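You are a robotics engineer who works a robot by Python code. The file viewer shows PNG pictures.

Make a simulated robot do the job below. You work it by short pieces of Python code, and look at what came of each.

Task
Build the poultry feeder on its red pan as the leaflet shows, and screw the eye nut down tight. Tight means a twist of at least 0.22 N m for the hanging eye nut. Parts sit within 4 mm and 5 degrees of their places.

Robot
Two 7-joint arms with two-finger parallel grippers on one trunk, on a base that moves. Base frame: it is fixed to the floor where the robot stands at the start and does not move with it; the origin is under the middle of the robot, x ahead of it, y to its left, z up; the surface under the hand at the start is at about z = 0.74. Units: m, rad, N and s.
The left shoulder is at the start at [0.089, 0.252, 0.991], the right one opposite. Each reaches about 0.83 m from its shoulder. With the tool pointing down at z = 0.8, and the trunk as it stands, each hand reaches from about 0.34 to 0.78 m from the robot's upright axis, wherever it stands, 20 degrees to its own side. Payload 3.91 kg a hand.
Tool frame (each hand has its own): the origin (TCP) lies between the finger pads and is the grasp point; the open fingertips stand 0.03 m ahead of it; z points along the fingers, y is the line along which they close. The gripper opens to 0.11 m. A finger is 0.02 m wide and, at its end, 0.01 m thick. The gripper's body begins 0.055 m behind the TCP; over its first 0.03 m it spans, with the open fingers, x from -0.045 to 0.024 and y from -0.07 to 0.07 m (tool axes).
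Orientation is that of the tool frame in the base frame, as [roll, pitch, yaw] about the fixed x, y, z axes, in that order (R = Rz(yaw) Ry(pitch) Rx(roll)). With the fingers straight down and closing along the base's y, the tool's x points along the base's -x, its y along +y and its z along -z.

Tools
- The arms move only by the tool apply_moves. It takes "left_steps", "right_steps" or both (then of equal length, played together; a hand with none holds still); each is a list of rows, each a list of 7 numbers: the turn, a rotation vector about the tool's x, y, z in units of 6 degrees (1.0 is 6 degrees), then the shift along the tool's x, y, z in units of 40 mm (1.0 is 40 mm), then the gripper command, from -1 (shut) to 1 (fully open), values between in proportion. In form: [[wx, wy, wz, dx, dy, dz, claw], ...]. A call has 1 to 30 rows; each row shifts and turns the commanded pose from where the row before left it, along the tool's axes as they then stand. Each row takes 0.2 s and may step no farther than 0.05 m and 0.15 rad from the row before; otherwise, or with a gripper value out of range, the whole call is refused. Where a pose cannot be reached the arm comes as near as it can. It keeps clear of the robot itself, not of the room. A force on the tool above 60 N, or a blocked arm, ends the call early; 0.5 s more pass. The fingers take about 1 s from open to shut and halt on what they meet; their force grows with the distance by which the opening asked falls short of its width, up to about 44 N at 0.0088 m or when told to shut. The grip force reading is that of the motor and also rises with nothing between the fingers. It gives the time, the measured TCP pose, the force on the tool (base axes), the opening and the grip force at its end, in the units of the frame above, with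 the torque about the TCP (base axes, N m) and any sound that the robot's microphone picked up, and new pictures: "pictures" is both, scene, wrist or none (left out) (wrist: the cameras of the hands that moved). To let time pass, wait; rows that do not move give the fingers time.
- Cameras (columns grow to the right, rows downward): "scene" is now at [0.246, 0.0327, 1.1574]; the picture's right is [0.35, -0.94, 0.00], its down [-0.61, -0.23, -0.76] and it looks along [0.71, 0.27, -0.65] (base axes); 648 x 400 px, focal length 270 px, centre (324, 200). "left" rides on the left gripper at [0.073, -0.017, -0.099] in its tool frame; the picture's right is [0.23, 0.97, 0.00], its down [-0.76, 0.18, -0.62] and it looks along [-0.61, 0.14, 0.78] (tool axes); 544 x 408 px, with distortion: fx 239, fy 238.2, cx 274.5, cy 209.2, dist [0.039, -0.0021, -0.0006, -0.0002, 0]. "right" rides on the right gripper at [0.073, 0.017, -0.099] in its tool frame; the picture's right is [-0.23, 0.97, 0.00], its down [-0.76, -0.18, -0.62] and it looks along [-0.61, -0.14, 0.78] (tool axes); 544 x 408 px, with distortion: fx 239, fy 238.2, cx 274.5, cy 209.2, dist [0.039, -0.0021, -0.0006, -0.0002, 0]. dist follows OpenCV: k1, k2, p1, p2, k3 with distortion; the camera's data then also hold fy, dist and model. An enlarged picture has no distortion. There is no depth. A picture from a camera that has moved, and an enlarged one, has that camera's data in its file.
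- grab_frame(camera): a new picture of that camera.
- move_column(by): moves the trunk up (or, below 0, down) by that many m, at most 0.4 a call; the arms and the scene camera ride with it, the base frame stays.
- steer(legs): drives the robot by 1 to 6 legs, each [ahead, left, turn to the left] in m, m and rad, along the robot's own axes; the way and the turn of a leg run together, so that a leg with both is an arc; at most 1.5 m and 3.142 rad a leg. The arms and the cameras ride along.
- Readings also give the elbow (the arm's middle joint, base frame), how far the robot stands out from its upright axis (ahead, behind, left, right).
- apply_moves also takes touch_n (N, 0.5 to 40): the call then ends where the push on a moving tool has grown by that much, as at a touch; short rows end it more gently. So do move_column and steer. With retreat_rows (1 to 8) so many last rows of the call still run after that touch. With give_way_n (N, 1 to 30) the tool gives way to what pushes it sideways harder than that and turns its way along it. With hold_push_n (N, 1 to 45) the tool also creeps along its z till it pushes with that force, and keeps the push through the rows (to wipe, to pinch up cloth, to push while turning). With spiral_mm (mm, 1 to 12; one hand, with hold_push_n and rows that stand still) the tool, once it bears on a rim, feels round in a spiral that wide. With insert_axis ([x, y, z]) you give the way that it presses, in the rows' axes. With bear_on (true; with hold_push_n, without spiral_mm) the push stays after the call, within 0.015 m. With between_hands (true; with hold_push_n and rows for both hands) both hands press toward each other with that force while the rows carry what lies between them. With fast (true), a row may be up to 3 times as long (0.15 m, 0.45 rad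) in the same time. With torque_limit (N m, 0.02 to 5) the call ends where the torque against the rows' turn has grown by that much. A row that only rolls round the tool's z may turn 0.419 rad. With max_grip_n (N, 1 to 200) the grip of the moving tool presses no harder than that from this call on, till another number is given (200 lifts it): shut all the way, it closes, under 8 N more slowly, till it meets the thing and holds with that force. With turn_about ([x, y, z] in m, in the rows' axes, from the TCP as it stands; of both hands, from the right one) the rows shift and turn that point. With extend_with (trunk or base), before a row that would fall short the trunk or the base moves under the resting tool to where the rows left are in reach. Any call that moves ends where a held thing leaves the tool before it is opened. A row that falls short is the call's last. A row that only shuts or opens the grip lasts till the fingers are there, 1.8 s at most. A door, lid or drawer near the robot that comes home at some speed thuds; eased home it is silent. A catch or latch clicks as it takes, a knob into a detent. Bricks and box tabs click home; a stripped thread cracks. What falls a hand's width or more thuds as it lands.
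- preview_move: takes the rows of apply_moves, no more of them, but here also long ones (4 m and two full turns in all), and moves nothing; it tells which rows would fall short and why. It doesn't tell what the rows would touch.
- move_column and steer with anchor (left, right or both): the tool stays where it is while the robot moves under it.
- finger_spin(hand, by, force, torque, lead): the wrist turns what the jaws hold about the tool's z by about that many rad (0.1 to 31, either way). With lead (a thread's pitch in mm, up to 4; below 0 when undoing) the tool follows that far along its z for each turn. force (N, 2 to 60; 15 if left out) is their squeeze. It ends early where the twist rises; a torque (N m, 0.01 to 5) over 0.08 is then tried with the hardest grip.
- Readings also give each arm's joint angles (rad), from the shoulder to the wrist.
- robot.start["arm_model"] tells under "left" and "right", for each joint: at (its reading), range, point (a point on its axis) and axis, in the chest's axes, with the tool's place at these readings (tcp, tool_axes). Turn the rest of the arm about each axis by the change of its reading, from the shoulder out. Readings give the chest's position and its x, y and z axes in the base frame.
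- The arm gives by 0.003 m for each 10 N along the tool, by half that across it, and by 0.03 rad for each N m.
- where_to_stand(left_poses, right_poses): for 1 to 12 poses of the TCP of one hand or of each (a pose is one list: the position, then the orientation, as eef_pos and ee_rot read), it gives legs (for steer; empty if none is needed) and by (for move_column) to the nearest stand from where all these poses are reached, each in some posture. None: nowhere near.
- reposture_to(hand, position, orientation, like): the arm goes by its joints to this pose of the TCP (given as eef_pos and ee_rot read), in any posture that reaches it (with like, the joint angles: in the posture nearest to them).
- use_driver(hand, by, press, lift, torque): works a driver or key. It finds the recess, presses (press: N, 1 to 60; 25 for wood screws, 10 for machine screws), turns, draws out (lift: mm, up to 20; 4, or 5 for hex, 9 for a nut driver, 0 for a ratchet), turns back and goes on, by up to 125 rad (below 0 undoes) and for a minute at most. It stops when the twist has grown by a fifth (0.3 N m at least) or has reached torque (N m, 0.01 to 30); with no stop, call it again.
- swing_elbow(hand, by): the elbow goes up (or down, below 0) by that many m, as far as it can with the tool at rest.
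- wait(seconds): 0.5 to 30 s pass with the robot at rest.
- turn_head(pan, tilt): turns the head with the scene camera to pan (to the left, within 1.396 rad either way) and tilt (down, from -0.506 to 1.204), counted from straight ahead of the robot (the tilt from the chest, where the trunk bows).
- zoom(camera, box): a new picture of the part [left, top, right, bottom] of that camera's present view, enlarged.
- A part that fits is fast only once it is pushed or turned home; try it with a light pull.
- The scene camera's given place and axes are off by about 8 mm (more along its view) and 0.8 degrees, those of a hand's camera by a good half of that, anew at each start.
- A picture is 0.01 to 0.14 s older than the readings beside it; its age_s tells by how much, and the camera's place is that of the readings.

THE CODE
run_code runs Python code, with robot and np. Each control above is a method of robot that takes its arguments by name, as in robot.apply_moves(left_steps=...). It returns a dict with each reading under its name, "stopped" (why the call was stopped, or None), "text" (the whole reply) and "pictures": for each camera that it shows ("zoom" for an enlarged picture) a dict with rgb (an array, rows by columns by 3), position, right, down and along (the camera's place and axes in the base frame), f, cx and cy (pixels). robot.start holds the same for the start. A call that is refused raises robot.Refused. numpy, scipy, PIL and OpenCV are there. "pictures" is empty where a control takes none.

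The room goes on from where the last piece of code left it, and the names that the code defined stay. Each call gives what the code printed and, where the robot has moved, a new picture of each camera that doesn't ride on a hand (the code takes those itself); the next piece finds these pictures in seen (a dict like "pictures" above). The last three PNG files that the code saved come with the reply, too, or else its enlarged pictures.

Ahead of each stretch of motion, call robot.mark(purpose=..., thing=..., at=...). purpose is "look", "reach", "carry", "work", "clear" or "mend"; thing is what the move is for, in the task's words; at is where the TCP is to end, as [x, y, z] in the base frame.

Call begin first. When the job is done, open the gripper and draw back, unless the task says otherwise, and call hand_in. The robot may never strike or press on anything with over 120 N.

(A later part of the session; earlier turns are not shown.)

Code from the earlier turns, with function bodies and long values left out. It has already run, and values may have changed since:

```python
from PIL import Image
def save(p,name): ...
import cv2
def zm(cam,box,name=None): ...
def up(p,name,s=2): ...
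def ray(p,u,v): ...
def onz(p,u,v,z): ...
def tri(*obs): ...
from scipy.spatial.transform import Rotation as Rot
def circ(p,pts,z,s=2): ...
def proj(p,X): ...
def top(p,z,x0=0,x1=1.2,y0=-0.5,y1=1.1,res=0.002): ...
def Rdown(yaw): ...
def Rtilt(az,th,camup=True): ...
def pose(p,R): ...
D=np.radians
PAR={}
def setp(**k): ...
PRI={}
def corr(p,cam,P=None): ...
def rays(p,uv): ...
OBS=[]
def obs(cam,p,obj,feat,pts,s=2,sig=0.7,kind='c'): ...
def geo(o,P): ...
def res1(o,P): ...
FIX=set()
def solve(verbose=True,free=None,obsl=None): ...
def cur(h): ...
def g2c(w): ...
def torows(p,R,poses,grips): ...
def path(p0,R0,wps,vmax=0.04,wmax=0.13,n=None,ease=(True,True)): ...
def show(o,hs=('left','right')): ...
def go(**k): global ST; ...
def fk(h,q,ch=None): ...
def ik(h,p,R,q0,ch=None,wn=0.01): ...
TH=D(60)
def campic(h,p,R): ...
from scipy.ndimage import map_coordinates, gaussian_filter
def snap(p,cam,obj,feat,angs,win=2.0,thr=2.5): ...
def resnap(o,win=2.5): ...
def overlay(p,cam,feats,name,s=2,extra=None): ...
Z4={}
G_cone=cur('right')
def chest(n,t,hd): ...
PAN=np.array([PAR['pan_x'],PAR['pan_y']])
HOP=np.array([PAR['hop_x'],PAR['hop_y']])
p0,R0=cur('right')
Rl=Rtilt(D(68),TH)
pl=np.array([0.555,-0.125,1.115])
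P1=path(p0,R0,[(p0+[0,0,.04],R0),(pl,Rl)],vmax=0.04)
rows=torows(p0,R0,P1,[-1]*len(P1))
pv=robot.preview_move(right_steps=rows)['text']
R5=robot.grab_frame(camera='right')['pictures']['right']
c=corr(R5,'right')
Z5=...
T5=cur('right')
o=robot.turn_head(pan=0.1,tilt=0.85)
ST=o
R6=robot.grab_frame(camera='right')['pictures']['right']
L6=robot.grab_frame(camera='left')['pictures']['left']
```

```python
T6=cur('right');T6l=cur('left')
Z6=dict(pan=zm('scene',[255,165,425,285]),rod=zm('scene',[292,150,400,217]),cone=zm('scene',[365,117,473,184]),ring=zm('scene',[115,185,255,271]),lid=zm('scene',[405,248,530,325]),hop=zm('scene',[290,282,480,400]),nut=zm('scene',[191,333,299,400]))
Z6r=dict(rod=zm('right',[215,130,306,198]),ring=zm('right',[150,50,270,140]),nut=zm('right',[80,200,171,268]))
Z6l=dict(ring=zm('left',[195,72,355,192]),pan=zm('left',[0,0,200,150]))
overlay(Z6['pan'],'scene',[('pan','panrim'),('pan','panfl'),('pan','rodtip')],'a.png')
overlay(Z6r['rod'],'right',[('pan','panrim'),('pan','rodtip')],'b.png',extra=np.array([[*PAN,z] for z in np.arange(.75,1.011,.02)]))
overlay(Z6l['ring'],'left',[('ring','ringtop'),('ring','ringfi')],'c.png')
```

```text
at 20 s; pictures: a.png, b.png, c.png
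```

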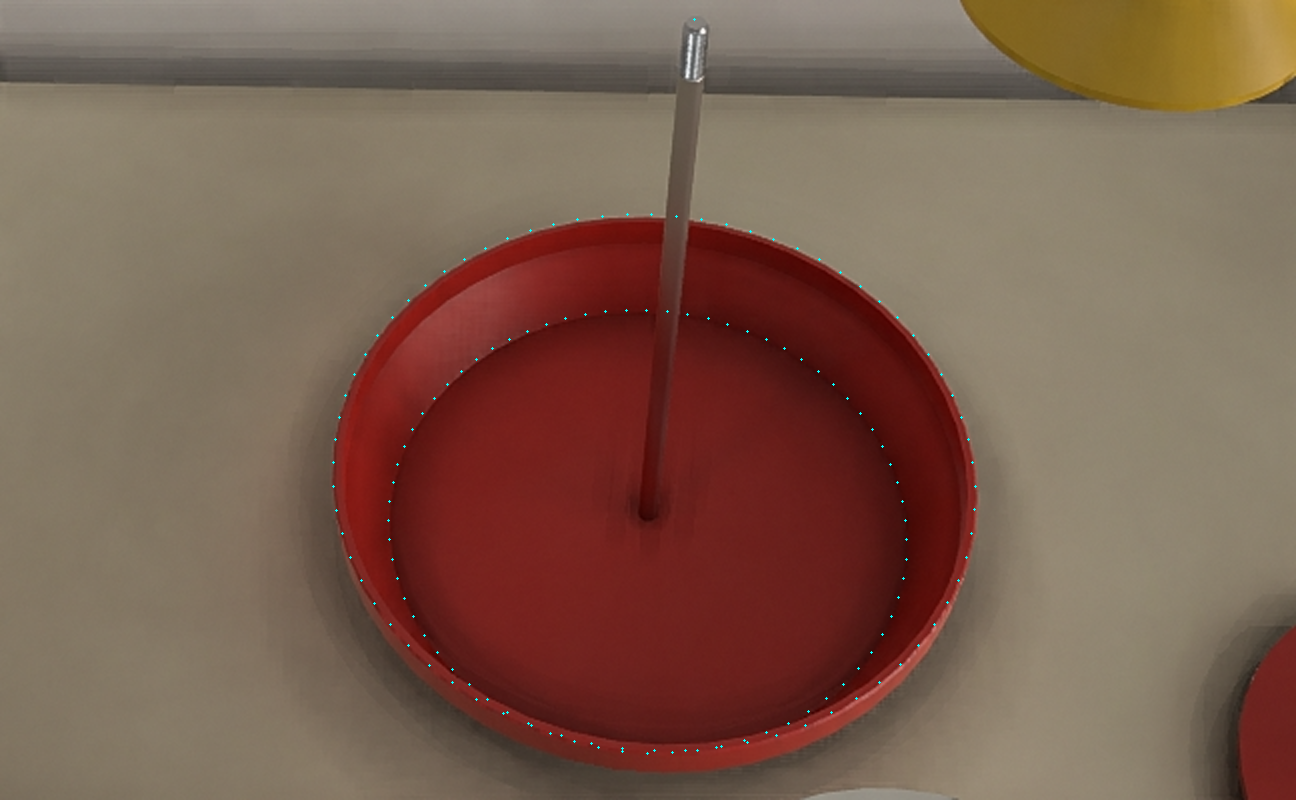

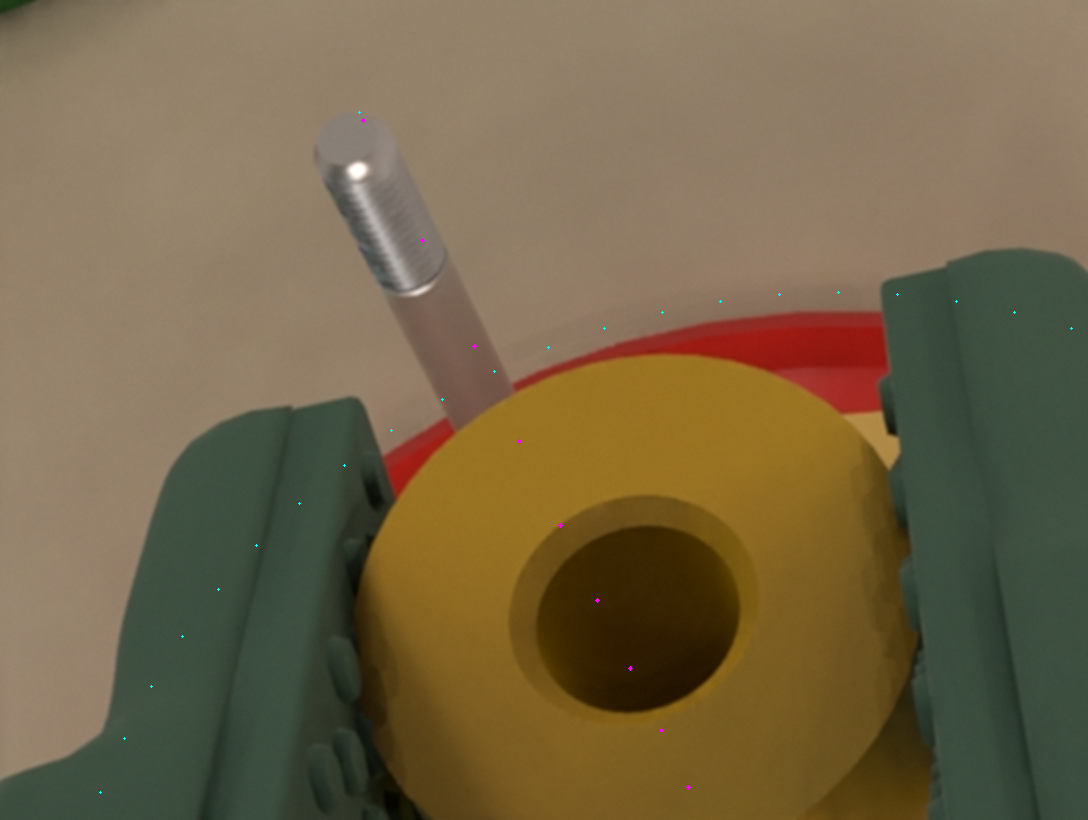

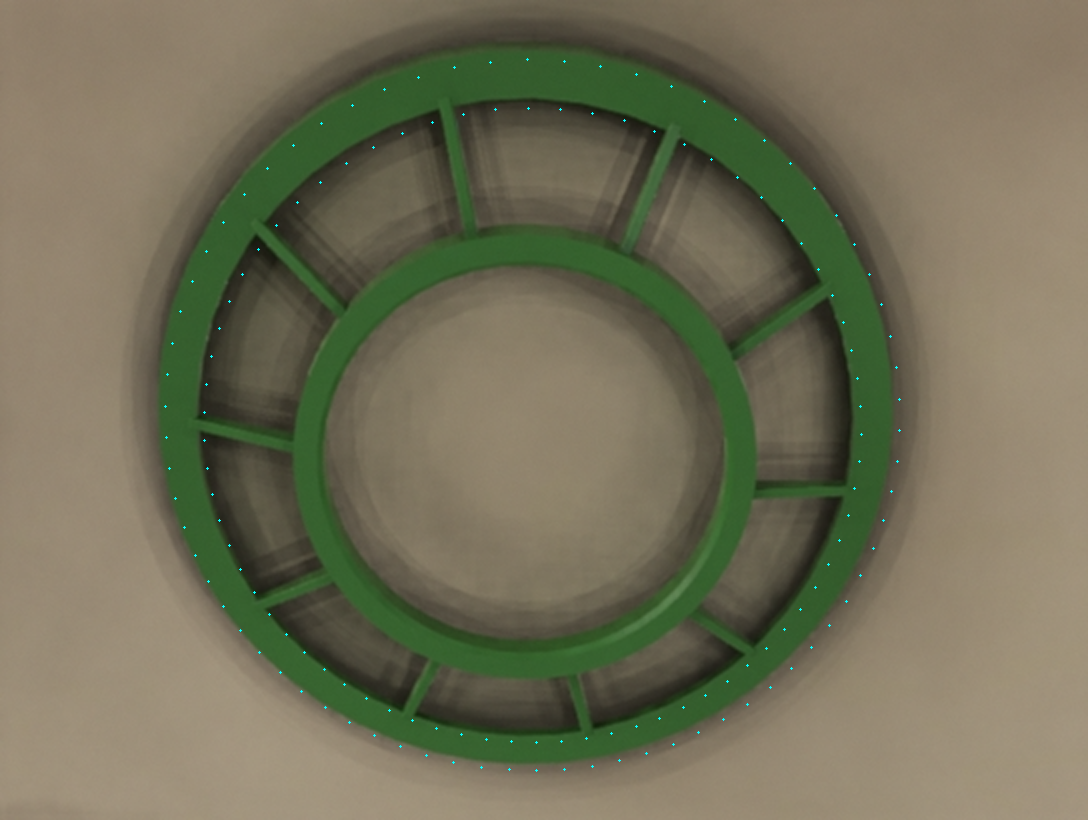

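```python
up(Z6['rod'],'a.png');up(Z6['cone'],'b.png');overlay(Z6l['pan'],'left',[('pan','panrim'),('pan','panfl')],'c.png')
```

```text
at 20 s; pictures: a.png, b.png, c.png
```

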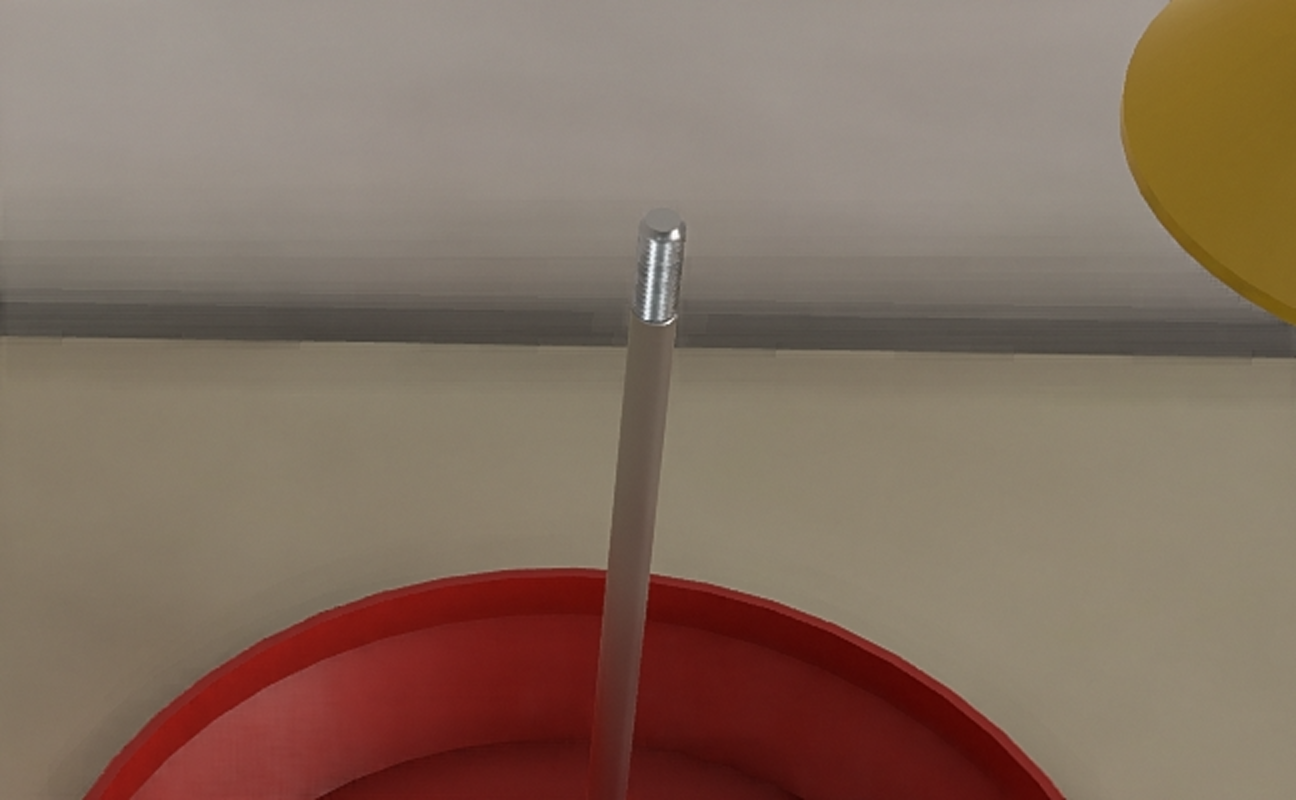

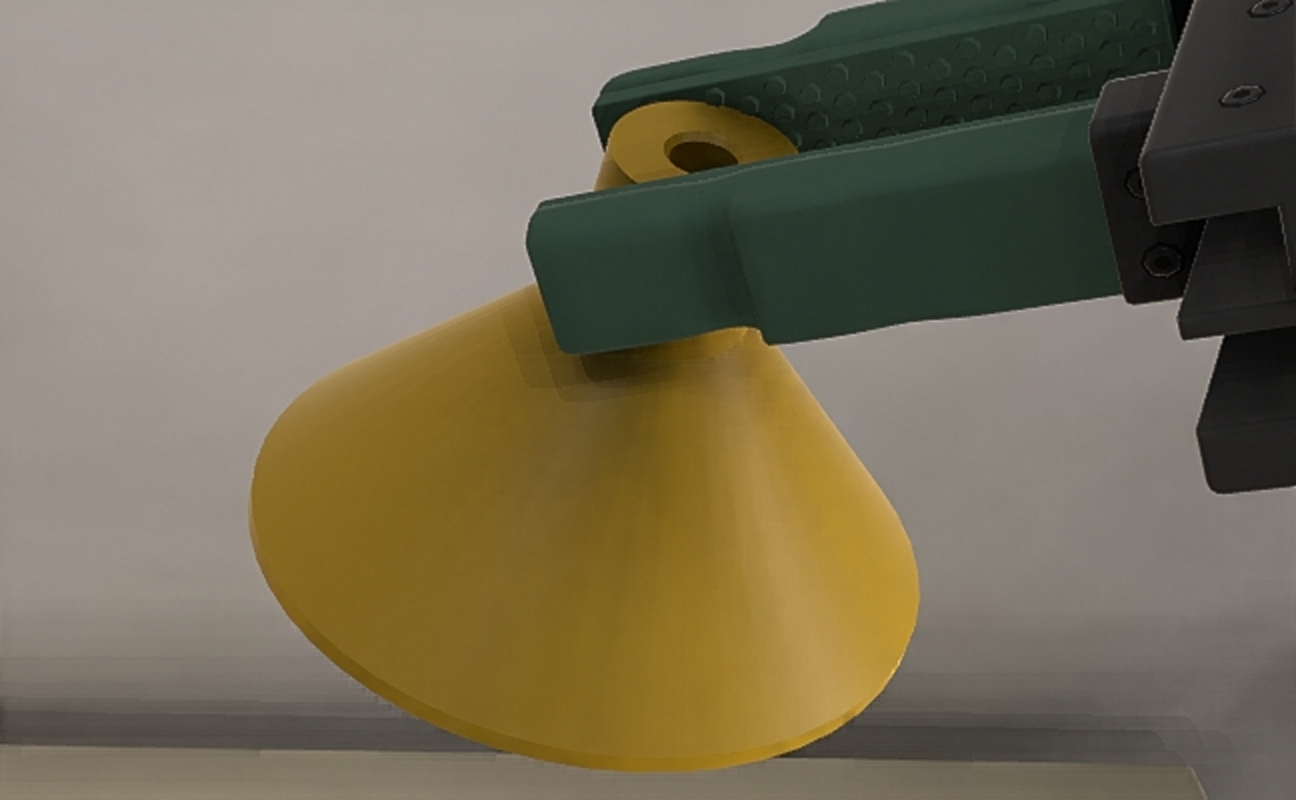

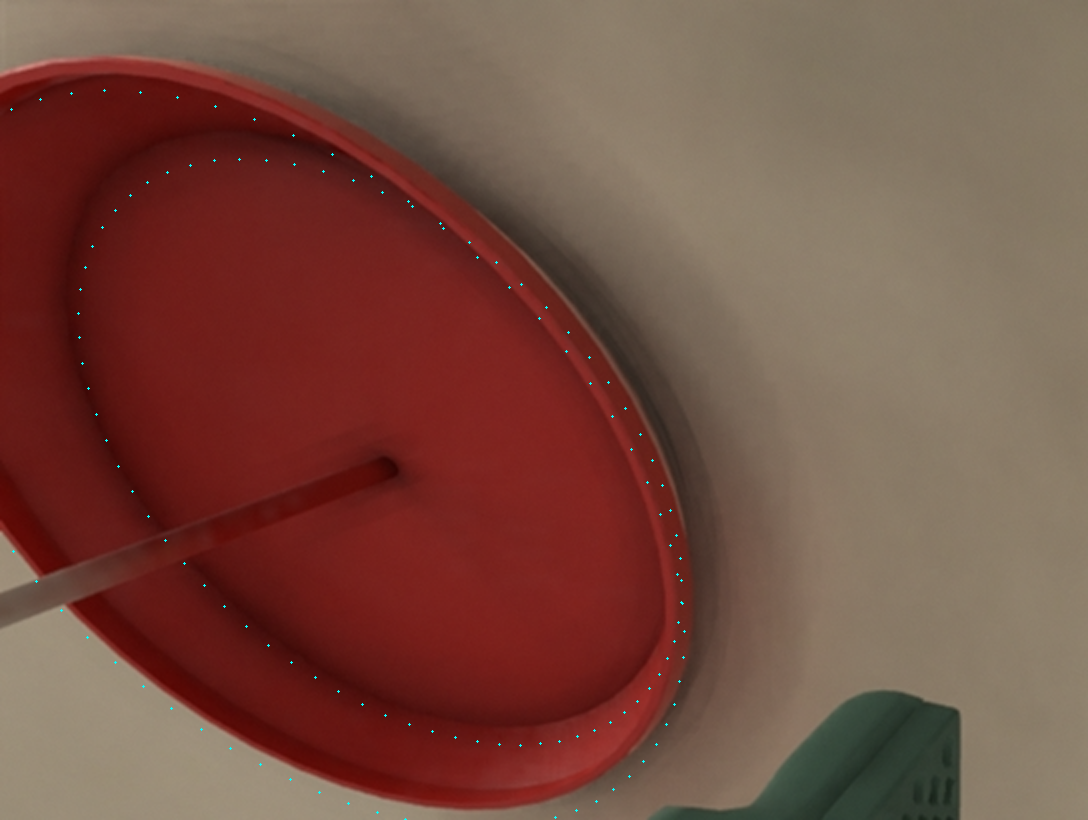

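```python
class Trk(dict):
    def __init__(s,d): super().__init__(d);s.used=set()
    def __getitem__(s,k): s.used.add(k);return dict.__getitem__(s,k)
    def get(s,k,d=None):
        if k in s: s.used.add(k)
        return dict.get(s,k,d)
SHOT={}
def rv(v): return cv2.Rodrigues(np.asarray(v,float))[0]
def shot(cam,pos,add=True):
    key=(cam,)+tuple(np.round(pos,4))
    if key not in SHOT:
        if not add: return None
        n='sh%d_'%len(SHOT);SHOT[key]=n
        for i in range(6): PAR[n+str(i)]=0.;PRI[n+str(i)]=(0,(.0007 if i<3 else .003) if cam!='scene' else(.0007 if i<3 else .0015))
    return SHOT[key]
for n,sg in(('w0',.002),('w1',.002),('w2',.002)): PAR[n]=0.;PRI[n]=(0,sg)
def corr(p,cam,P=None):
    P=PAR if P is None else P
    if '_R' not in p:
        R=np.c_[p['right'],p['down'],p['along']];U,_,V=np.linalg.svd(R);p['_R']=U@V
    R=p['_R'];pos=np.array(p['position']);n=shot(cam,pos,False)
    if n:
        e=np.array([P[n+str(i)] for i in range(6)]);pos=pos+e[:3];R=rv(e[3:])@R
    e=np.array([P['%s%d'%(cam,i)] for i in range(6)]);pos=pos+R@e[:3];R=R@rv(e[3:])
    if p.get('old'):
        W=rv([0,0,P['w2']]);pos=W@pos+[P['w0'],P['w1'],0];R=W@R
    q=dict(p);q['position']=pos;q['right'],q['down'],q['along']=R.T
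    return q
def truetool(T,P):
    # T=(p,R,cam,campos,old): tool pose reading, corrected by the error of that hand's shot
    p,R,cam,cp,old=T;n=shot(cam,cp,False)
    if n:
        e=np.array([P[n+str(i)] for i in range(6)]);E=rv(e[3:]);p=cp+e[:3]+E@(p-cp);R=E@R
    if old: W=rv([0,0,P['w2']]);p=W@p+[P['w0'],P['w1'],0];R=W@R
    return p,R
HELD={}  # name -> nominal rotation of the part in the tool frame
def geo(o,P):
    f=o['feat'];ob=o['obj'];h=P.get(f+'_h',0);r=P.get(f+'_r',0)
    if ob in HELD:
        p,R=truetool(o['T'],P);A=R@HELD[ob]@rv([P[ob+'_a'],P[ob+'_b'],0]);c=p+R@np.array([P[ob+'_x'],P[ob+'_y'],P[ob+'_z']])+A[:,2]*(h-P.get(HREF[ob]+'_h',0))
        return c,r,A
    A=rv([P[ob+'_a'],P[ob+'_b'],0]) if ob+'_a' in P else np.eye(3)
    return np.array([P[ob+'_x'],P[ob+'_y'],P[ob+'_z'] if ob+'_z' in P else P['tz']])+A[:,2]*h,r,A
HREF={}
def cpts(c,r,A,a): return c+r*(np.cos(a)[:,None]*A[:,0]+np.sin(a)[:,None]*A[:,1])
def angs_of(q,uv,c,A):
    d=rays(q,uv);X=q['position']+d*(((c-q['position'])@A[:,2])/(d@A[:,2]))[:,None]-c
    return np.arctan2(X@A[:,1],X@A[:,0])
def res1(o,P):
    q=corr(o['p'],o['cam'],P);c,r,A=geo(o,P)
    if o['kind']=='p': return ((proj(q,c)[0]-o['uv'])/o['sig']).ravel()
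    a=angs_of(q,o['uv'],c,A);u=proj(q,cpts(c,r,A,a))[0];t=proj(q,cpts(c,r,A,a+1e-3))[0]-u;t/=np.linalg.norm(t,axis=1)[:,None]
    e=o['uv']-u
    return (e[:,0]*t[:,1]-e[:,1]*t[:,0])/o['sig']
def obs(cam,p,obj,feat,pts,s=2,sig=0.7,kind='c',T=None):
    shot(cam,p['position'])
    if T is not None: shot(T[2],T[3])
    o=dict(cam=cam,p=p,obj=obj,feat=feat,uv=np.array(pts,float).reshape(-1,2)/s,sig=sig,kind=kind,T=T);OBS.append(o);return o
def solve(verbose=True,it=8,pr=None,last=None):
    names=[n for n in PAR if n not in FIX];ix={n:i for i,n in enumerate(names)};N=len(names)
    for k in range(it):
        H=np.zeros((N,N));g=np.zeros(N);P=dict(PAR)
        for o in OBS:
            t=Trk(PAR);r0=res1(o,t);us=[n for n in t.used if n in ix];J=np.zeros((len(r0),len(us)))
            for j,n in enumerate(us):
                P[n]+=1e-6;J[:,j]=(res1(o,P)-r0)/1e-6;P[n]=PAR[n]
            w=1/np.sqrt(1+(r0/1.5)**2);I=[ix[n] for n in us];H[np.ix_(I,I)]+=J.T@(J*w[:,None]);g[I]+=J.T@(w*r0)
        for n,(m,s) in PRI.items():
            if n in ix: H[ix[n],ix[n]]+=1/s**2;g[ix[n]]+=(PAR[n]-m)/s**2
        H+=np.eye(N)*100
        dx=-np.linalg.solve(H,g)
        for n in names: PAR[n]+=float(dx[ix[n]])
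        if np.abs(dx).max()<3e-5:break
    sd=dict(zip(names,np.sqrt(np.diag(np.linalg.inv(H)))))
    if verbose:
        print('; '.join('%s %.4f(%.1f)'%(n,PAR[n],sd[n]*1e3) for n in names if not n.startswith('sh') and (pr is None or n.startswith(pr))))
        print(' | '.join('%s/%s %.1f'%(o['cam'][0],o['feat'],np.sqrt(np.mean(res1(o,PAR)**2))*o['sig']) for o in OBS[-(last or len(OBS)):]))
    return sd
def snap(o,angs,win=2.0,thr=2.5):
    p=o['p'];c,r,A=geo(o,PAR);q=corr(p,o['cam'])
    u=proj(q,cpts(c,r,A,angs))[0];t=proj(q,cpts(c,r,A,angs+1e-3))[0]-u;t/=np.linalg.norm(t,axis=1)[:,None];n=np.c_[t[:,1],-t[:,0]]
    im=p['rgb'].astype(float);H,W=im.shape[:2];ss=np.arange(-win-1,win+1.01,0.25);out=[]
    for ui,ti,ni in zip(u,t,n):
        if not(5<ui[0]<W-5 and 5<ui[1]<H-5):continue
        X=ui[None,None]+ss[:,None,None]*ni+np.arange(-2,2.1,1)[None,:,None]*ti-.5
        pr=np.stack([map_coordinates(im[...,k],[X[...,1],X[...,0]],order=1).mean(1) for k in range(3)],1)
        g=np.linalg.norm(pr[6:]-pr[:-6],axis=1)/1.5;g=gaussian_filter(g,1);sm=ss[3:-3];i=g.argmax()
        if g[i]>thr and 1<i<len(g)-2:
            w=np.clip(g-0.7*g[i],0,None);out.append(ui+ni*(w@sm/w.sum()))
    return np.array(out)
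def resnap(o,win=2.5):
    if o['kind']!='c' or o.get('snapped'):return
    c,r,A=geo(o,PAR);a=angs_of(corr(o['p'],o['cam']),o['uv'],c,A)
    uv=snap(o,np.r_[a-.05,a+.05],win)
    if len(uv)>=len(a): o['uv']=uv;o['snapped']=True
def overlay(p,cam,feats,name,s=2,extra=None,T=None):
    im=cv2.resize(p['rgb'],None,fx=s,fy=s,interpolation=cv2.INTER_CUBIC);q=corr(p,cam);a=np.linspace(0,2*np.pi,72,endpoint=False)
    for ob,f in feats:
        c,r,A=geo(dict(obj=ob,feat=f,T=T),PAR);u,z=proj(q,cpts(c,r,A,a))
        for x in u[z>0]*s-.5:
            if abs(x).max()<5000: cv2.circle(im,(int(round(x[0])),int(round(x[1]))),1,(0,255,255),-1)
    if extra is not None:
        for x in proj(q,extra)[0]*s-.5: cv2.circle(im,(int(round(x[0])),int(round(x[1]))),2,(255,0,255),-1)
    Image.fromarray(im).save(name)
for o in OBS: o['p']['old']=True;shot(o['cam'],o['p']['position'])
for p in list(Z5.values())+[Z4['cone2']]: p['old']=True
n0=len(OBS)
HELD['hc']=G_cone[1].T;HREF['hc']='conetop';setp(hc_x=.0059,hc_y=0,hc_z=.0112,hc_a=0,hc_b=0);PRI['hc_y']=(0,.0003);PRI['hc_a']=(0,.008);PRI['hc_b']=(0,.008)
T5f=(*T5,'right',Z5['cone']['position'],True);T6f=(*T6,'right',Z6r['rod']['position'],False)
obs('right',Z5['cone'],'hc','conetop',[(250,360),(320,218),(468,162),(590,205),(590,455),(440,526),(310,494)],sig=1,T=T5f)
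obs('right',Z5['cone'],'hc','conenb',[(375,595),(505,655),(620,610)],sig=1,T=T5f)
obs('right',Z5['cone'],'hc','conebase',[(860,246),(960,302),(1050,400)],sig=1,T=T5f)
obs('scene',Z5['sc'],'hc','conetop',[(586,105),(610,71),(655,60),(720,73),(755,96),(600,132)],T=T5f)
obs('scene',Z5['sc'],'hc','conebot',[(250,600),(330,677),(450,729),(590,746),(700,730),(770,690)],T=T5f,sig=1)
obs('scene',Z5['sc'],'hc','conebase',[(330,661),(450,714),(590,733),(700,721),(831,565),(222,490)],T=T5f,sig=1)
obs('scene',Z6['cone'],'hc','conetop',[(607,143),(630,111),(680,100),(750,116),(790,142),(625,174)],T=T6f)
obs('scene',Z6['cone'],'hc','conebot',[(300,632),(400,711),(520,757),(660,773),(780,756),(850,719)],T=T6f,sig=1)
obs('scene',Z6['cone'],'hc','conebase',[(400,696),(520,742),(660,759),(780,744),(919,595),(250,495)],T=T6f,sig=1)
obs('right',Z5['pan'],'pan','panrim',[(164,450),(210,302),(330,187),(470,123),(620,101),(760,126),(870,200),(930,340),(880,487),(750,611),(600,675),(480,685),(340,659),(220,567)],sig=1)
obs('right',Z5['pan'],'pan','panfl',[(544,477)],kind='p',sig=1)
obs('right',Z5['ring'],'ring','ringtop',[(114,350),(160,210),(260,100),(380,17),(938,130),(890,260),(760,395),(580,500),(400,543),(250,526),(150,460)],sig=1)
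obs('right',Z5['ring'],'ring','ringbot',[(250,556),(400,588),(580,554),(760,464),(890,340)],sig=1)
obs('scene',Z6['pan'],'pan','panrim',[(334,480),(380,334),(500,245),(640,217),(790,245),(920,345),(977,495),(930,640),(800,727),(660,755),(500,716),(380,612)])
obs('scene',Z6['pan'],'pan','panfl',[(648,513)],kind='p',sig=1)
obs('scene',Z6['rod'],'pan','rodtip',[(662,221)],kind='p')
obs('right',Z6r['rod'],'pan','rodtip',[(349,140)],kind='p')
obs('right',Z6r['rod'],'pan','panrim',[(400,445),(560,362),(680,327),(800,313),(870,312)],sig=1)
obs('left',Z6l['pan'],'pan','panrim',[(20,68),(110,56),(220,74),(330,122),(688,620),(640,738),(560,793),(460,809),(320,780),(180,700),(30,560)],sig=1.5)
obs('left',Z6l['pan'],'pan','panfl',[(387,467)],kind='p',sig=1)
obs('left',Z6l['ring'],'ring','ringtop',[(159,400),(260,160),(780,150),(892,410),(790,660),(525,764),(260,655)],sig=1)
obs('left',Z6l['ring'],'ring','ringfi',[(199,400),(300,180),(525,99),(750,180),(852,410),(790,605),(525,733),(300,648)],sig=1)
import time;t0=time.time()
solve(False)
for o in OBS[n0:]: resnap(o,2)
def auto(cam,p,obj,feat,a0=0,a1=360,n=18,win=3,sig=.7,T=None):
    o=dict(cam=cam,p=p,obj=obj,feat=feat,T=T);uv=snap(o,np.linspace(D(a0),D(a1),n,endpoint=False),win)
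    if len(uv)<3: print('no snap',feat);return
    o=obs(cam,p,obj,feat,uv,s=1,sig=sig,T=T);o['snapped']=True
sd=solve(last=len(OBS)-n0);print(time.time()-t0)
overlay(Z6['ring'],'scene',[('ring','ringtop'),('ring','ringfi')],'a.png');overlay(Z6['lid'],'scene',[('lid','lidrim'),('lid','lidtop')],'b.png');overlay(Z6['hop'],'scene',[('hop','hoptop'),('hop','hopfl')],'c.png')
```

```text
scene0 -0.0073(0.7); scene1 -0.0043(0.7); scene2 -0.0073(1.1); scene3 0.0038(0.8); scene4 0.0068(1.3); scene5 -0.0064(1.4); left0 -0.0025(1.5); left1 0.0022(1.6); left2 0.0038(1.4); left3 -0.0020(3.2); left4 0.0065(3.0); left5 -0.0061(2.9); right0 0.0010(0.4); right1 0.0017(0.5); right2 0.0018(1.2); right3 0.0019(1.4); right4 0.0084(1.4); right5 0.0058(2.0); tz 0.7392(1.4); cone_x 0.5710(1.1); cone_y -0.0830(0.9); conetop_h 0.0701(0.3); conetop_r 0.0130(0.0); conenb_h 0.0453(0.3); conenb_r 0.0130(0.1); conebase_h 0.0031(0.3); conebase_r 0.0500(0.1); conebot_r 0.0498(0.2); hop_x 0.5353(0.8); hop_y 0.1624(0.9); hoptop_h 0.1611(0.4); hoptop_r 0.0800(0.1); hopfl_h 0.0113(0.6); hopfl_r 0.0782(0.2); hopin_h 0.1610(0.5); hopin_r 0.0761(0.2); lid_x 0.7465(1.1); lid_y -0.0317(0.9); lidrim_h 0.0117(0.5); lidrim_r 0.0840(0.2); lidtop_h 0.0478(0.5); lidtop_r 0.0151(0.1); lidnb_h 0.0235(0.5); lidnb_r 0.0148(0.1); pan_x 0.7776(0.8); pan_y 0.2868(1.0); panrim_h 0.0474(0.4); panrim_r 0.1245(0.2); rodtip_h 0.2719(0.5); panfl_h 0.0051(0.5); panfl_r 0.1051(0.3); ring_x 0.6984(1.2); ring_y 0.7161(1.4); ringbot_r 0.1304(0.4); ringtop_h 0.0140(0.2); ringtop_r 0.1305(0.2); ringfi_h 0.0139(0.2); ringfi_r 0.1169(0.2); ringio_h 0.0311(0.3); ringio_r 0.0811(0.2); ringii_h 0.0292(0.3); ringii_r 0.0707(0.2); nut_x 0.4136(0.9); nut_y 0.3744(1.0); nuttop_h 0.0168(0.2); nuttop_r 0.0140(0.1); nutbot_r 0.0140(0.1); w0 -0.0006(0.9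); w1 -0.0004(1.2); w2 -0.0006(1.5); hc_x 0.0051(0.7); hc_y -0.0001(0.3); hc_z 0.0116(1.2); hc_a -0.0015(2.2); hc_b 0.0015(1.9)
r/conetop 0.2 | r/conenb 0.2 | r/conebase 0.3 | s/conetop 0.4 | s/conebot 0.4 | s/conebase 0.6 | s/conetop 0.3 | s/conebot 0.5 | s/conebase 0.2 | r/panrim 0.7 | r/panfl 0.5 | r/ringtop 0.2 | r/ringbot 0.1 | s/panrim 0.6 | s/panfl 0.2 | s/rodtip 0.0 | r/rodtip 0.2 | r/panrim 0.2 | l/panrim 0.6 | l/panfl 0.2 | l/ringtop 0.3 | l/ringfi 0.5
6.663333892822266
at 20 s; pictures: a.png, b.png, c.png
```

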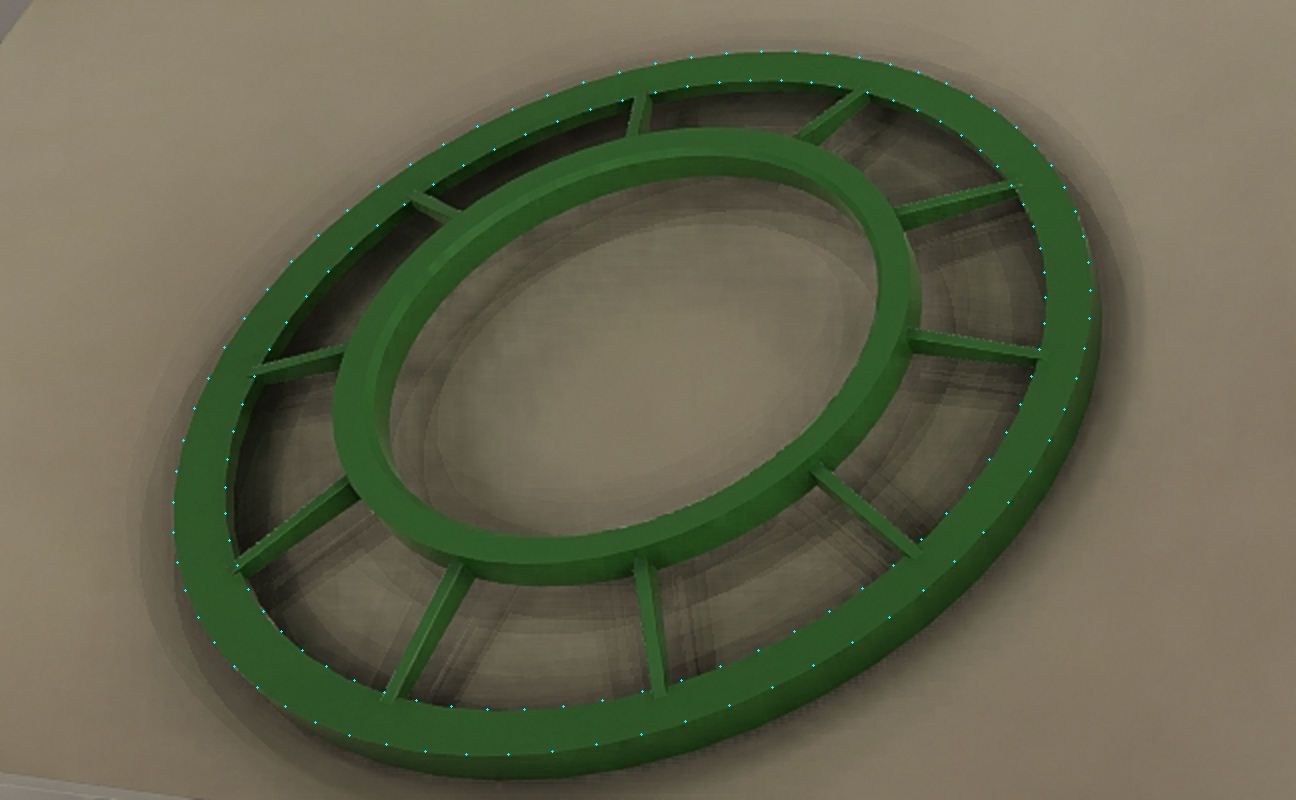

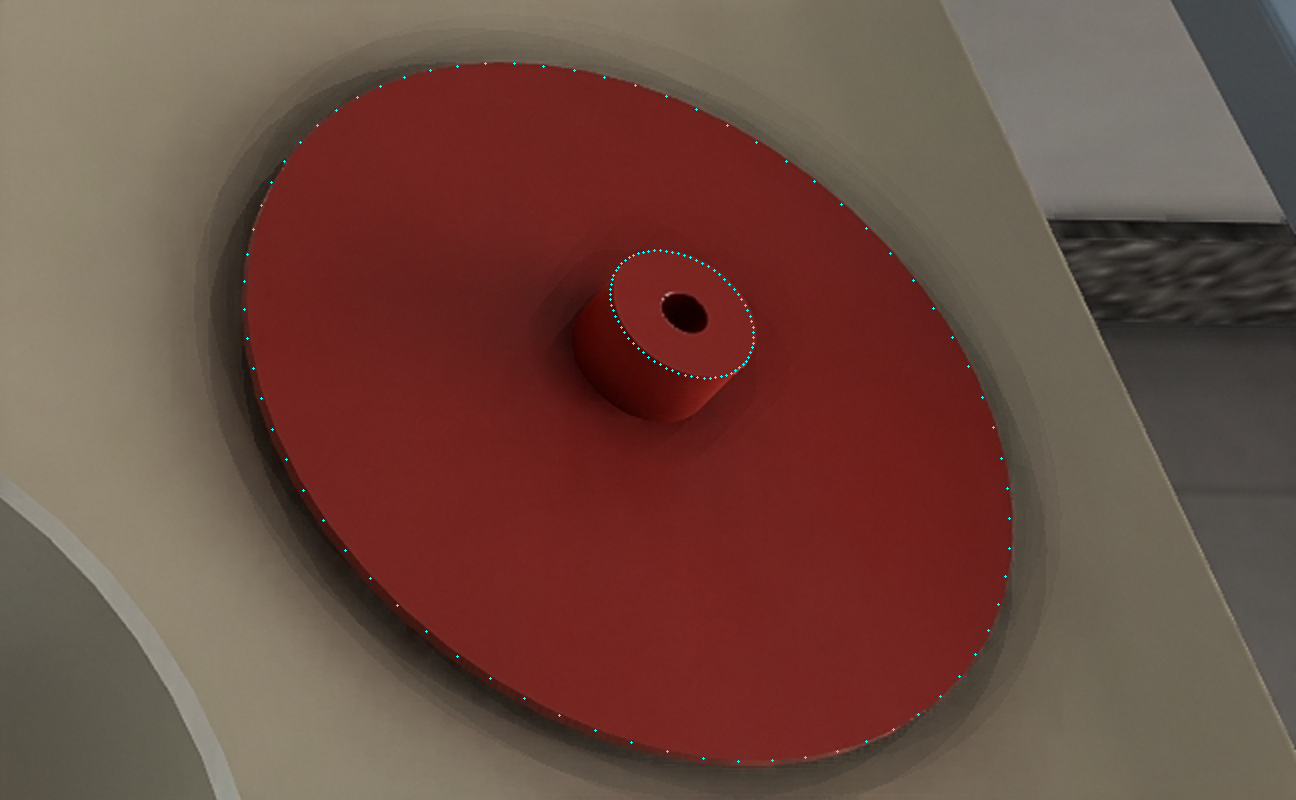

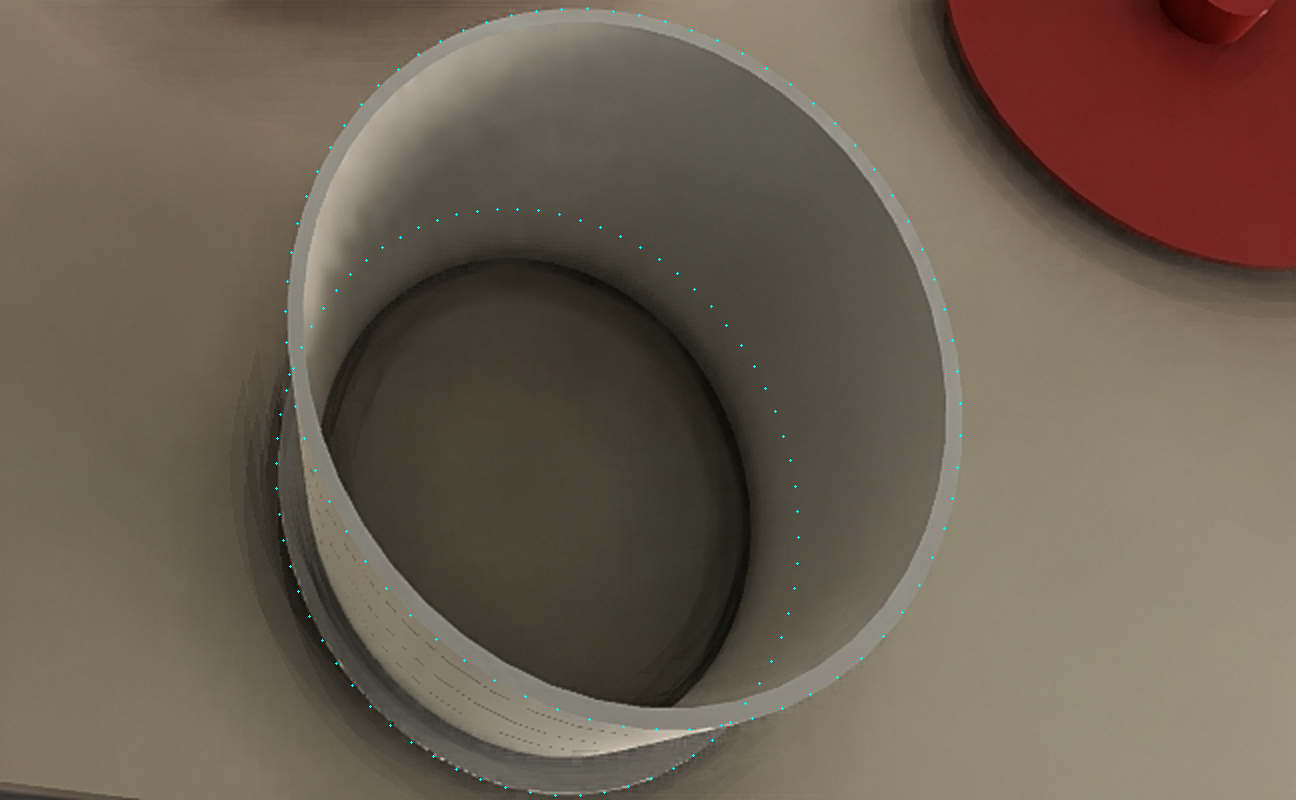

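```python
auto('scene',Z6['ring'],'ring','ringtop',-60,110);auto('scene',Z6['lid'],'lid','lidrim',-90,60);auto('scene',Z6['lid'],'lid','lidtop',win=2);auto('scene',Z6['hop'],'hop','hoptop',win=2)
sd=solve(pr=('pan_','rodtip','hc','tz','ring_','lid_','hop_'),last=4)
PAN=np.array([PAR['pan_x'],PAR['pan_y']]);ZT=PAR['tz']+PAR['rodtip_h']
def heldpose(ob,target,yaw):
    # tool pose that puts the held part's reference point at target, upright, part frame turned by yaw
    Ah=HELD[ob]@rv([PAR[ob+'_a'],PAR[ob+'_b'],0]);R=rv([0,0,yaw])@Ah.T
    return np.array(target)-R@np.array([PAR[ob+'_x'],PAR[ob+'_y'],PAR[ob+'_z']]),R
YC=D(85-40.3)
pa,Ra=heldpose('hc',[*PAN,ZT+.0701+.008],YC);pb,_=heldpose('hc',[*PAN,PAR['tz']+.005+.0701],YC)
p0,R0=cur('right')
P1=path(p0,R0,[(pa+[0,-.02,.008],Ra),(pa,Ra)],vmax=.03);P2=path(pa,Ra,[(pb,Ra)],vmax=.03)
pv=robot.preview_move(right_steps=torows(p0,R0,P1+P2,[-1]*len(P1+P2)))['text'];print(pv)
q=np.array(ST['right_joint angles'])
def segd(a,b,c):
    t=np.clip((c-a)@(b-a)/((b-a)@(b-a)),0,1);return np.linalg.norm(a+t*(b-a)-c)
for p,R in (P1+P2):
    q,e1,e2=ik('right',p,R,q);pts=fk('right',q)[2];print(p.round(3),q.round(2),round(e1,4),pts[3].round(2),round(segd(pts[3][:2],pts[5][:2],HOP),3))
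robot.mark(purpose='carry',thing='yellow cone',at=pa.tolist())
o=go(right_steps=torows(p0,R0,P1,[-1]*len(P1)))
print(pa,Rot.from_matrix(cur('right')[1].T@Ra).as_rotvec())
def toolT(h,p=None):
    p=p or robot.grab_frame(camera=h)['pictures'][h]
    return (*cur(h),h,p['position'],False)
R7=robot.grab_frame(camera='right')['pictures']['right'];T7=toolT('right',R7)
Z7=zm('scene',[294,105,402,205]);overlay(Z7,'scene',[('hc','conebot'),('hc','conetop'),('pan','rodtip')],'a.png',T=T7)
overlay(R7,'right',[('pan','panrim'),('ring','ringtop')],'b.png')
```

```text
tz 0.7391(1.3); hop_x 0.5353(0.7); hop_y 0.1623(0.8); lid_x 0.7464(0.9); lid_y -0.0317(0.9); pan_x 0.7777(0.8); pan_y 0.2869(0.9); rodtip_h 0.2718(0.5); ring_x 0.6983(1.2); ring_y 0.7163(1.4); hc_x 0.0050(0.7); hc_y -0.0001(0.3); hc_z 0.0117(1.2); hc_a -0.0013(2.2); hc_b 0.0013(1.9)
s/ringtop 0.2 | s/lidrim 0.1 | s/lidtop 0.5 | s/hoptop 0.2
every row is in reach
[0.788 0.164 1.117] [ 1.57  0.81 -1.03  1.79 -1.41  0.9  -0.38] 0.0 [ 0.59 -0.24  1.12] 0.275
[0.784 0.182 1.115] [ 1.58  0.77 -1.04  1.78 -1.43  0.89 -0.37] 0.0 [ 0.6  -0.23  1.12] 0.265
[0.78  0.205 1.111] [ 1.59  0.71 -1.06  1.76 -1.46  0.89 -0.36] 0.0 [ 0.61 -0.21  1.12] 0.253
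[0.778 0.229 1.105] [ 1.59  0.66 -1.08  1.72 -1.48  0.88 -0.36] 0.0 [ 0.62 -0.19  1.11] 0.243
[0.777 0.252 1.099] [ 1.6   0.59 -1.1   1.68 -1.49  0.87 -0.38] 0.0 [ 0.62 -0.17  1.11] 0.236
[0.777 0.268 1.093] [ 1.6   0.55 -1.12  1.65 -1.51  0.86 -0.37] 0.0 [ 0.63 -0.16  1.11] 0.229
[0.777 0.274 1.091] [ 1.6   0.54 -1.12  1.64 -1.52  0.85 -0.36] 0.0 [ 0.63 -0.16  1.11] 0.227
[0.777 0.274 1.081] [ 1.58  0.54 -1.13  1.64 -1.53  0.84 -0.38] 0.0 [ 0.63 -0.16  1.1 ] 0.226
[0.777 0.274 1.061] [ 1.55  0.54 -1.14  1.63 -1.54  0.81 -0.4 ] 0.0 [ 0.62 -0.16  1.09] 0.226
[0.777 0.274 1.033] [ 1.5   0.54 -1.15  1.62 -1.55  0.78 -0.44] 0.0 [ 0.62 -0.16  1.08] 0.225
[0.777 0.274 1.006] [ 1.46  0.53 -1.16  1.6  -1.55  0.75 -0.49] 0.0 [ 0.61 -0.16  1.07] 0.224
[0.777 0.274 0.979] [ 1.41  0.52 -1.17  1.57 -1.55  0.72 -0.55] 0.0 [ 0.61 -0.16  1.05] 0.223
[0.777 0.274 0.952] [ 1.37  0.51 -1.18  1.54 -1.54  0.69 -0.61] 0.0 [ 0.6  -0.15  1.04] 0.222
[0.777 0.274 0.925] [ 1.32  0.5  -1.18  1.49 -1.53  0.66 -0.68] 0.0 [ 0.6  -0.15  1.03] 0.22
[0.777 0.274 0.897] [ 1.28  0.48 -1.18  1.44 -1.51  0.64 -0.76] 0.0 [ 0.59 -0.14  1.02] 0.218
[0.777 0.274 0.87 ] [ 1.24  0.45 -1.17  1.38 -1.48  0.63 -0.85] 0.0 [ 0.58 -0.14  1.  ] 0.215
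[0.777 0.274 0.843] [ 1.19  0.42 -1.16  1.31 -1.44  0.62 -0.94] 0.0 [ 0.58 -0.13  0.99] 0.212
[0.777 0.274 0.824] [ 1.16  0.39 -1.14  1.26 -1.42  0.62 -1.02] 0.0 [ 0.57 -0.12  0.98] 0.209
[0.777 0.274 0.816] [ 1.15  0.38 -1.14  1.23 -1.41  0.62 -1.05] 0.0 [ 0.57 -0.12  0.98] 0.207
t 21.9 stopped: None
right [0.7748, 0.276, 1.0888] [3.134, -1.045, 1.483] F [-0.3, -0.6, -1.6] T [-0.01, -0.02, 0.01] w 0.0245 gf 25.9 q [1.588, 0.532, -1.117, 1.649, -1.545, 0.852, -0.347] elb [0.627, -0.1548, 1.1048]
right joints allow a turn about the tool's z of: [3.316, -2.618] / robot x, y, heading: [0.2226, 0.1693, 0.198] / chest position: [0.2482, 0.1742, 1.1994]
[0.7766825  0.2743175  1.09053944] [ 0.00653164  0.00182303 -0.00246392]
at 22 s; pictures: scene, a.png, b.png
```

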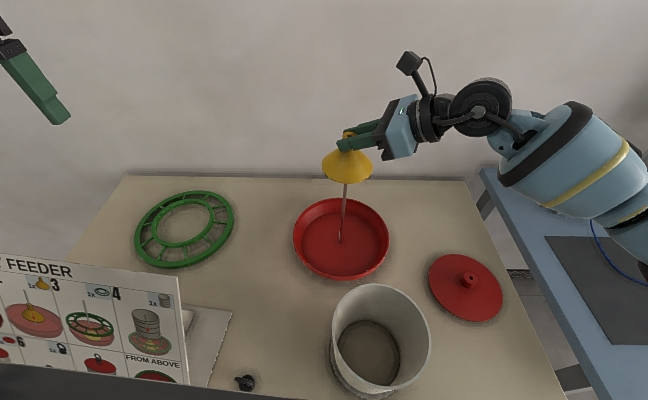

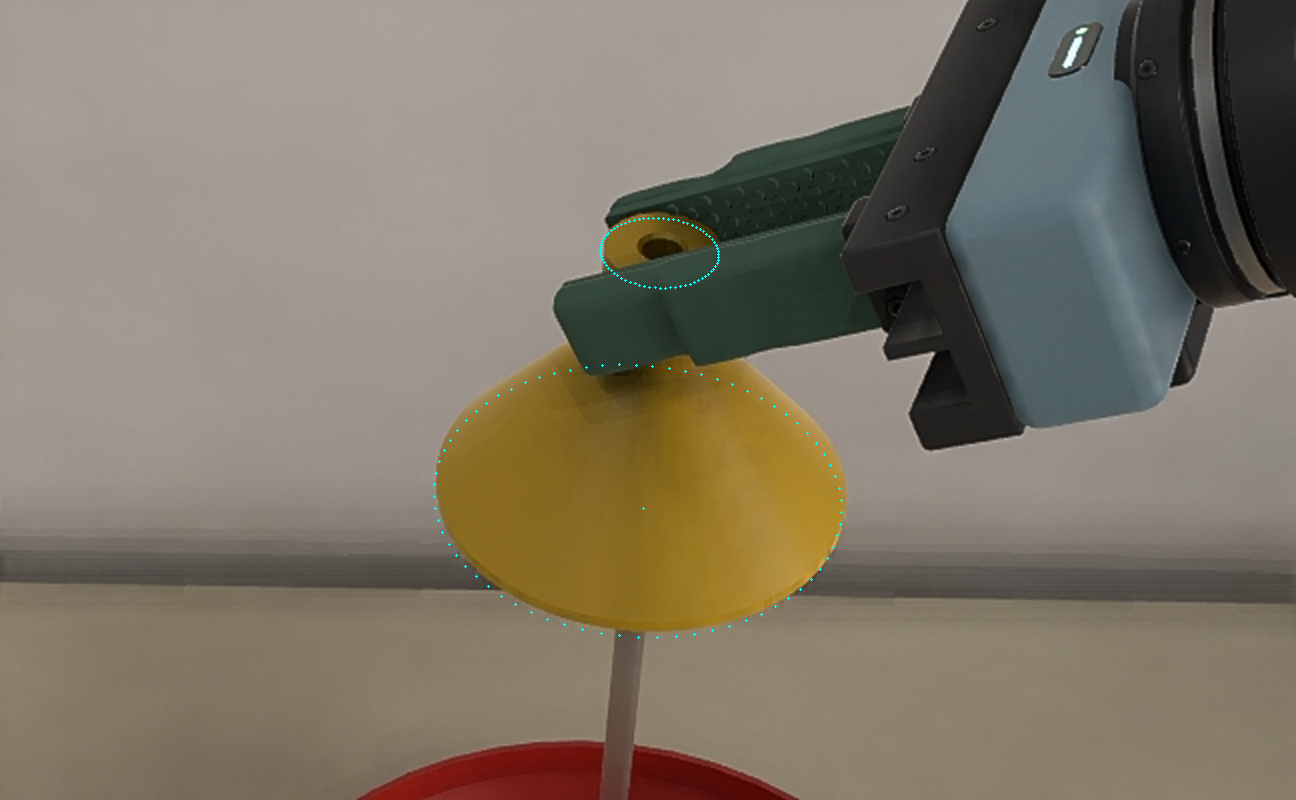

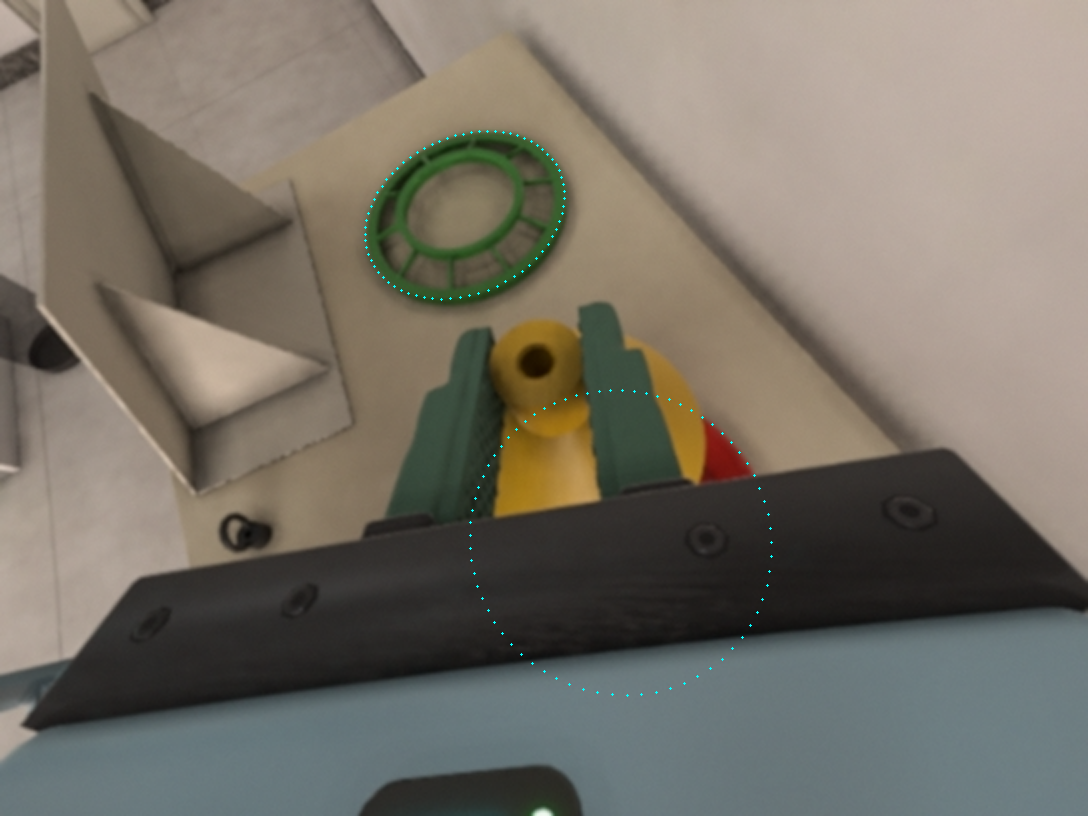

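```python
n0=len(OBS)
obs('scene',Z7,'hc','conetop',[(602,246),(620,220),(660,212),(700,223),(615,267)],T=T7)
obs('scene',Z7,'hc','conebot',[(470,562),(540,610),(640,632),(740,620),(800,585)],T=T7,sig=1)
obs('scene',Z7,'hc','conebase',[(437,485),(540,601),(640,623),(740,611),(846,495)],T=T7,sig=1)
Z7r=dict(ring=zm('right',[170,55,295,160]),nut=zm('right',[80,232,171,300]),pan=zm('right',[320,190,411,258]))
solve(False)
for o in OBS[n0:]: resnap(o,2)
auto('right',Z7r['ring'],'ring','ringtop',0,180,win=6,sig=1)
overlay(Z7r['pan'],'right',[('pan','panrim')],'a.png');overlay(Z7r['nut'],'right',[('nut','nuttop'),('nut','nutbot')],'b.png');overlay(Z7r['ring'],'right',[('ring','ringtop')],'c.png')
sd=solve(pr=('pan_','rodtip','hc','tz'),last=4)
c,r,A=geo(dict(obj='hc',feat='conebot',T=T7),PAR);print('cone bottom',c,'axis',A[:,2],'pan',PAR['pan_x'],PAR['pan_y'])
print({k[0]+str(i):np.round([PAR[n+str(j)]*1e3 for j in range(6)],1).tolist() for i,(k,n) in enumerate(SHOT.items())})
```

```text
tz 0.7392(1.3); pan_x 0.7777(0.7); pan_y 0.2868(0.9); rodtip_h 0.2718(0.5); hc_x 0.0051(0.7); hc_y -0.0001(0.3); hc_z 0.0115(1.1); hc_a -0.0010(2.1); hc_b 0.0013(1.9)
s/conetop 0.2 | s/conebot 0.2 | s/conebase 0.4 | r/ringtop 0.5
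cone bottom [0.77595785 0.28823603 1.01742578] axis [-4.05966719e-04  1.57282119e-03  9.99998681e-01] pan 0.777692902277839 0.2867989366029648
{'scene0': [-0.1, 0.2, -0.1, -0.1, -0.4, 0.2], 'scene1': [0.3, 0.3, -0.0, 0.2, -0.2, 0.2], 'right2': [0.0, 0.0, -0.4, -0.9, -1.9, 0.8], 'scene3': [0.0, 0.0, 0.0, -0.0, -0.2, 0.2], 'left4': [-0.1, 0.0, -0.1, 0.9, 1.0, -0.0], 'right5': [-0.3, -0.8, 0.4, -0.7, -1.5, -0.3], 'right6': [0.0, 0.7, 0.0, 0.6, -0.7, -0.1], 'right7': [-0.0, -0.3, 0.1, 0.5, -0.6, -1.6], 'scene8': [0.1, -0.3, -0.0, -0.1, -0.4, -0.5], 'scene9': [0.1, -0.3, 0.4, -0.1, -0.0, -0.5], 'right10': [-0.1, 0.4, -0.3, 1.2, 0.7, -2.4], 'left11': [0.3, -0.0, 0.1, 0.0, -1.6, 3.0], 'scene12': [-0.4, 0.1, -0.2, -0.2, 0.9, 0.3], 'right13': [0.2, -0.1, 0.1, 0.1, 0.4, 1.4]}
at 22 s; pictures: a.png, b.png, c.png
```

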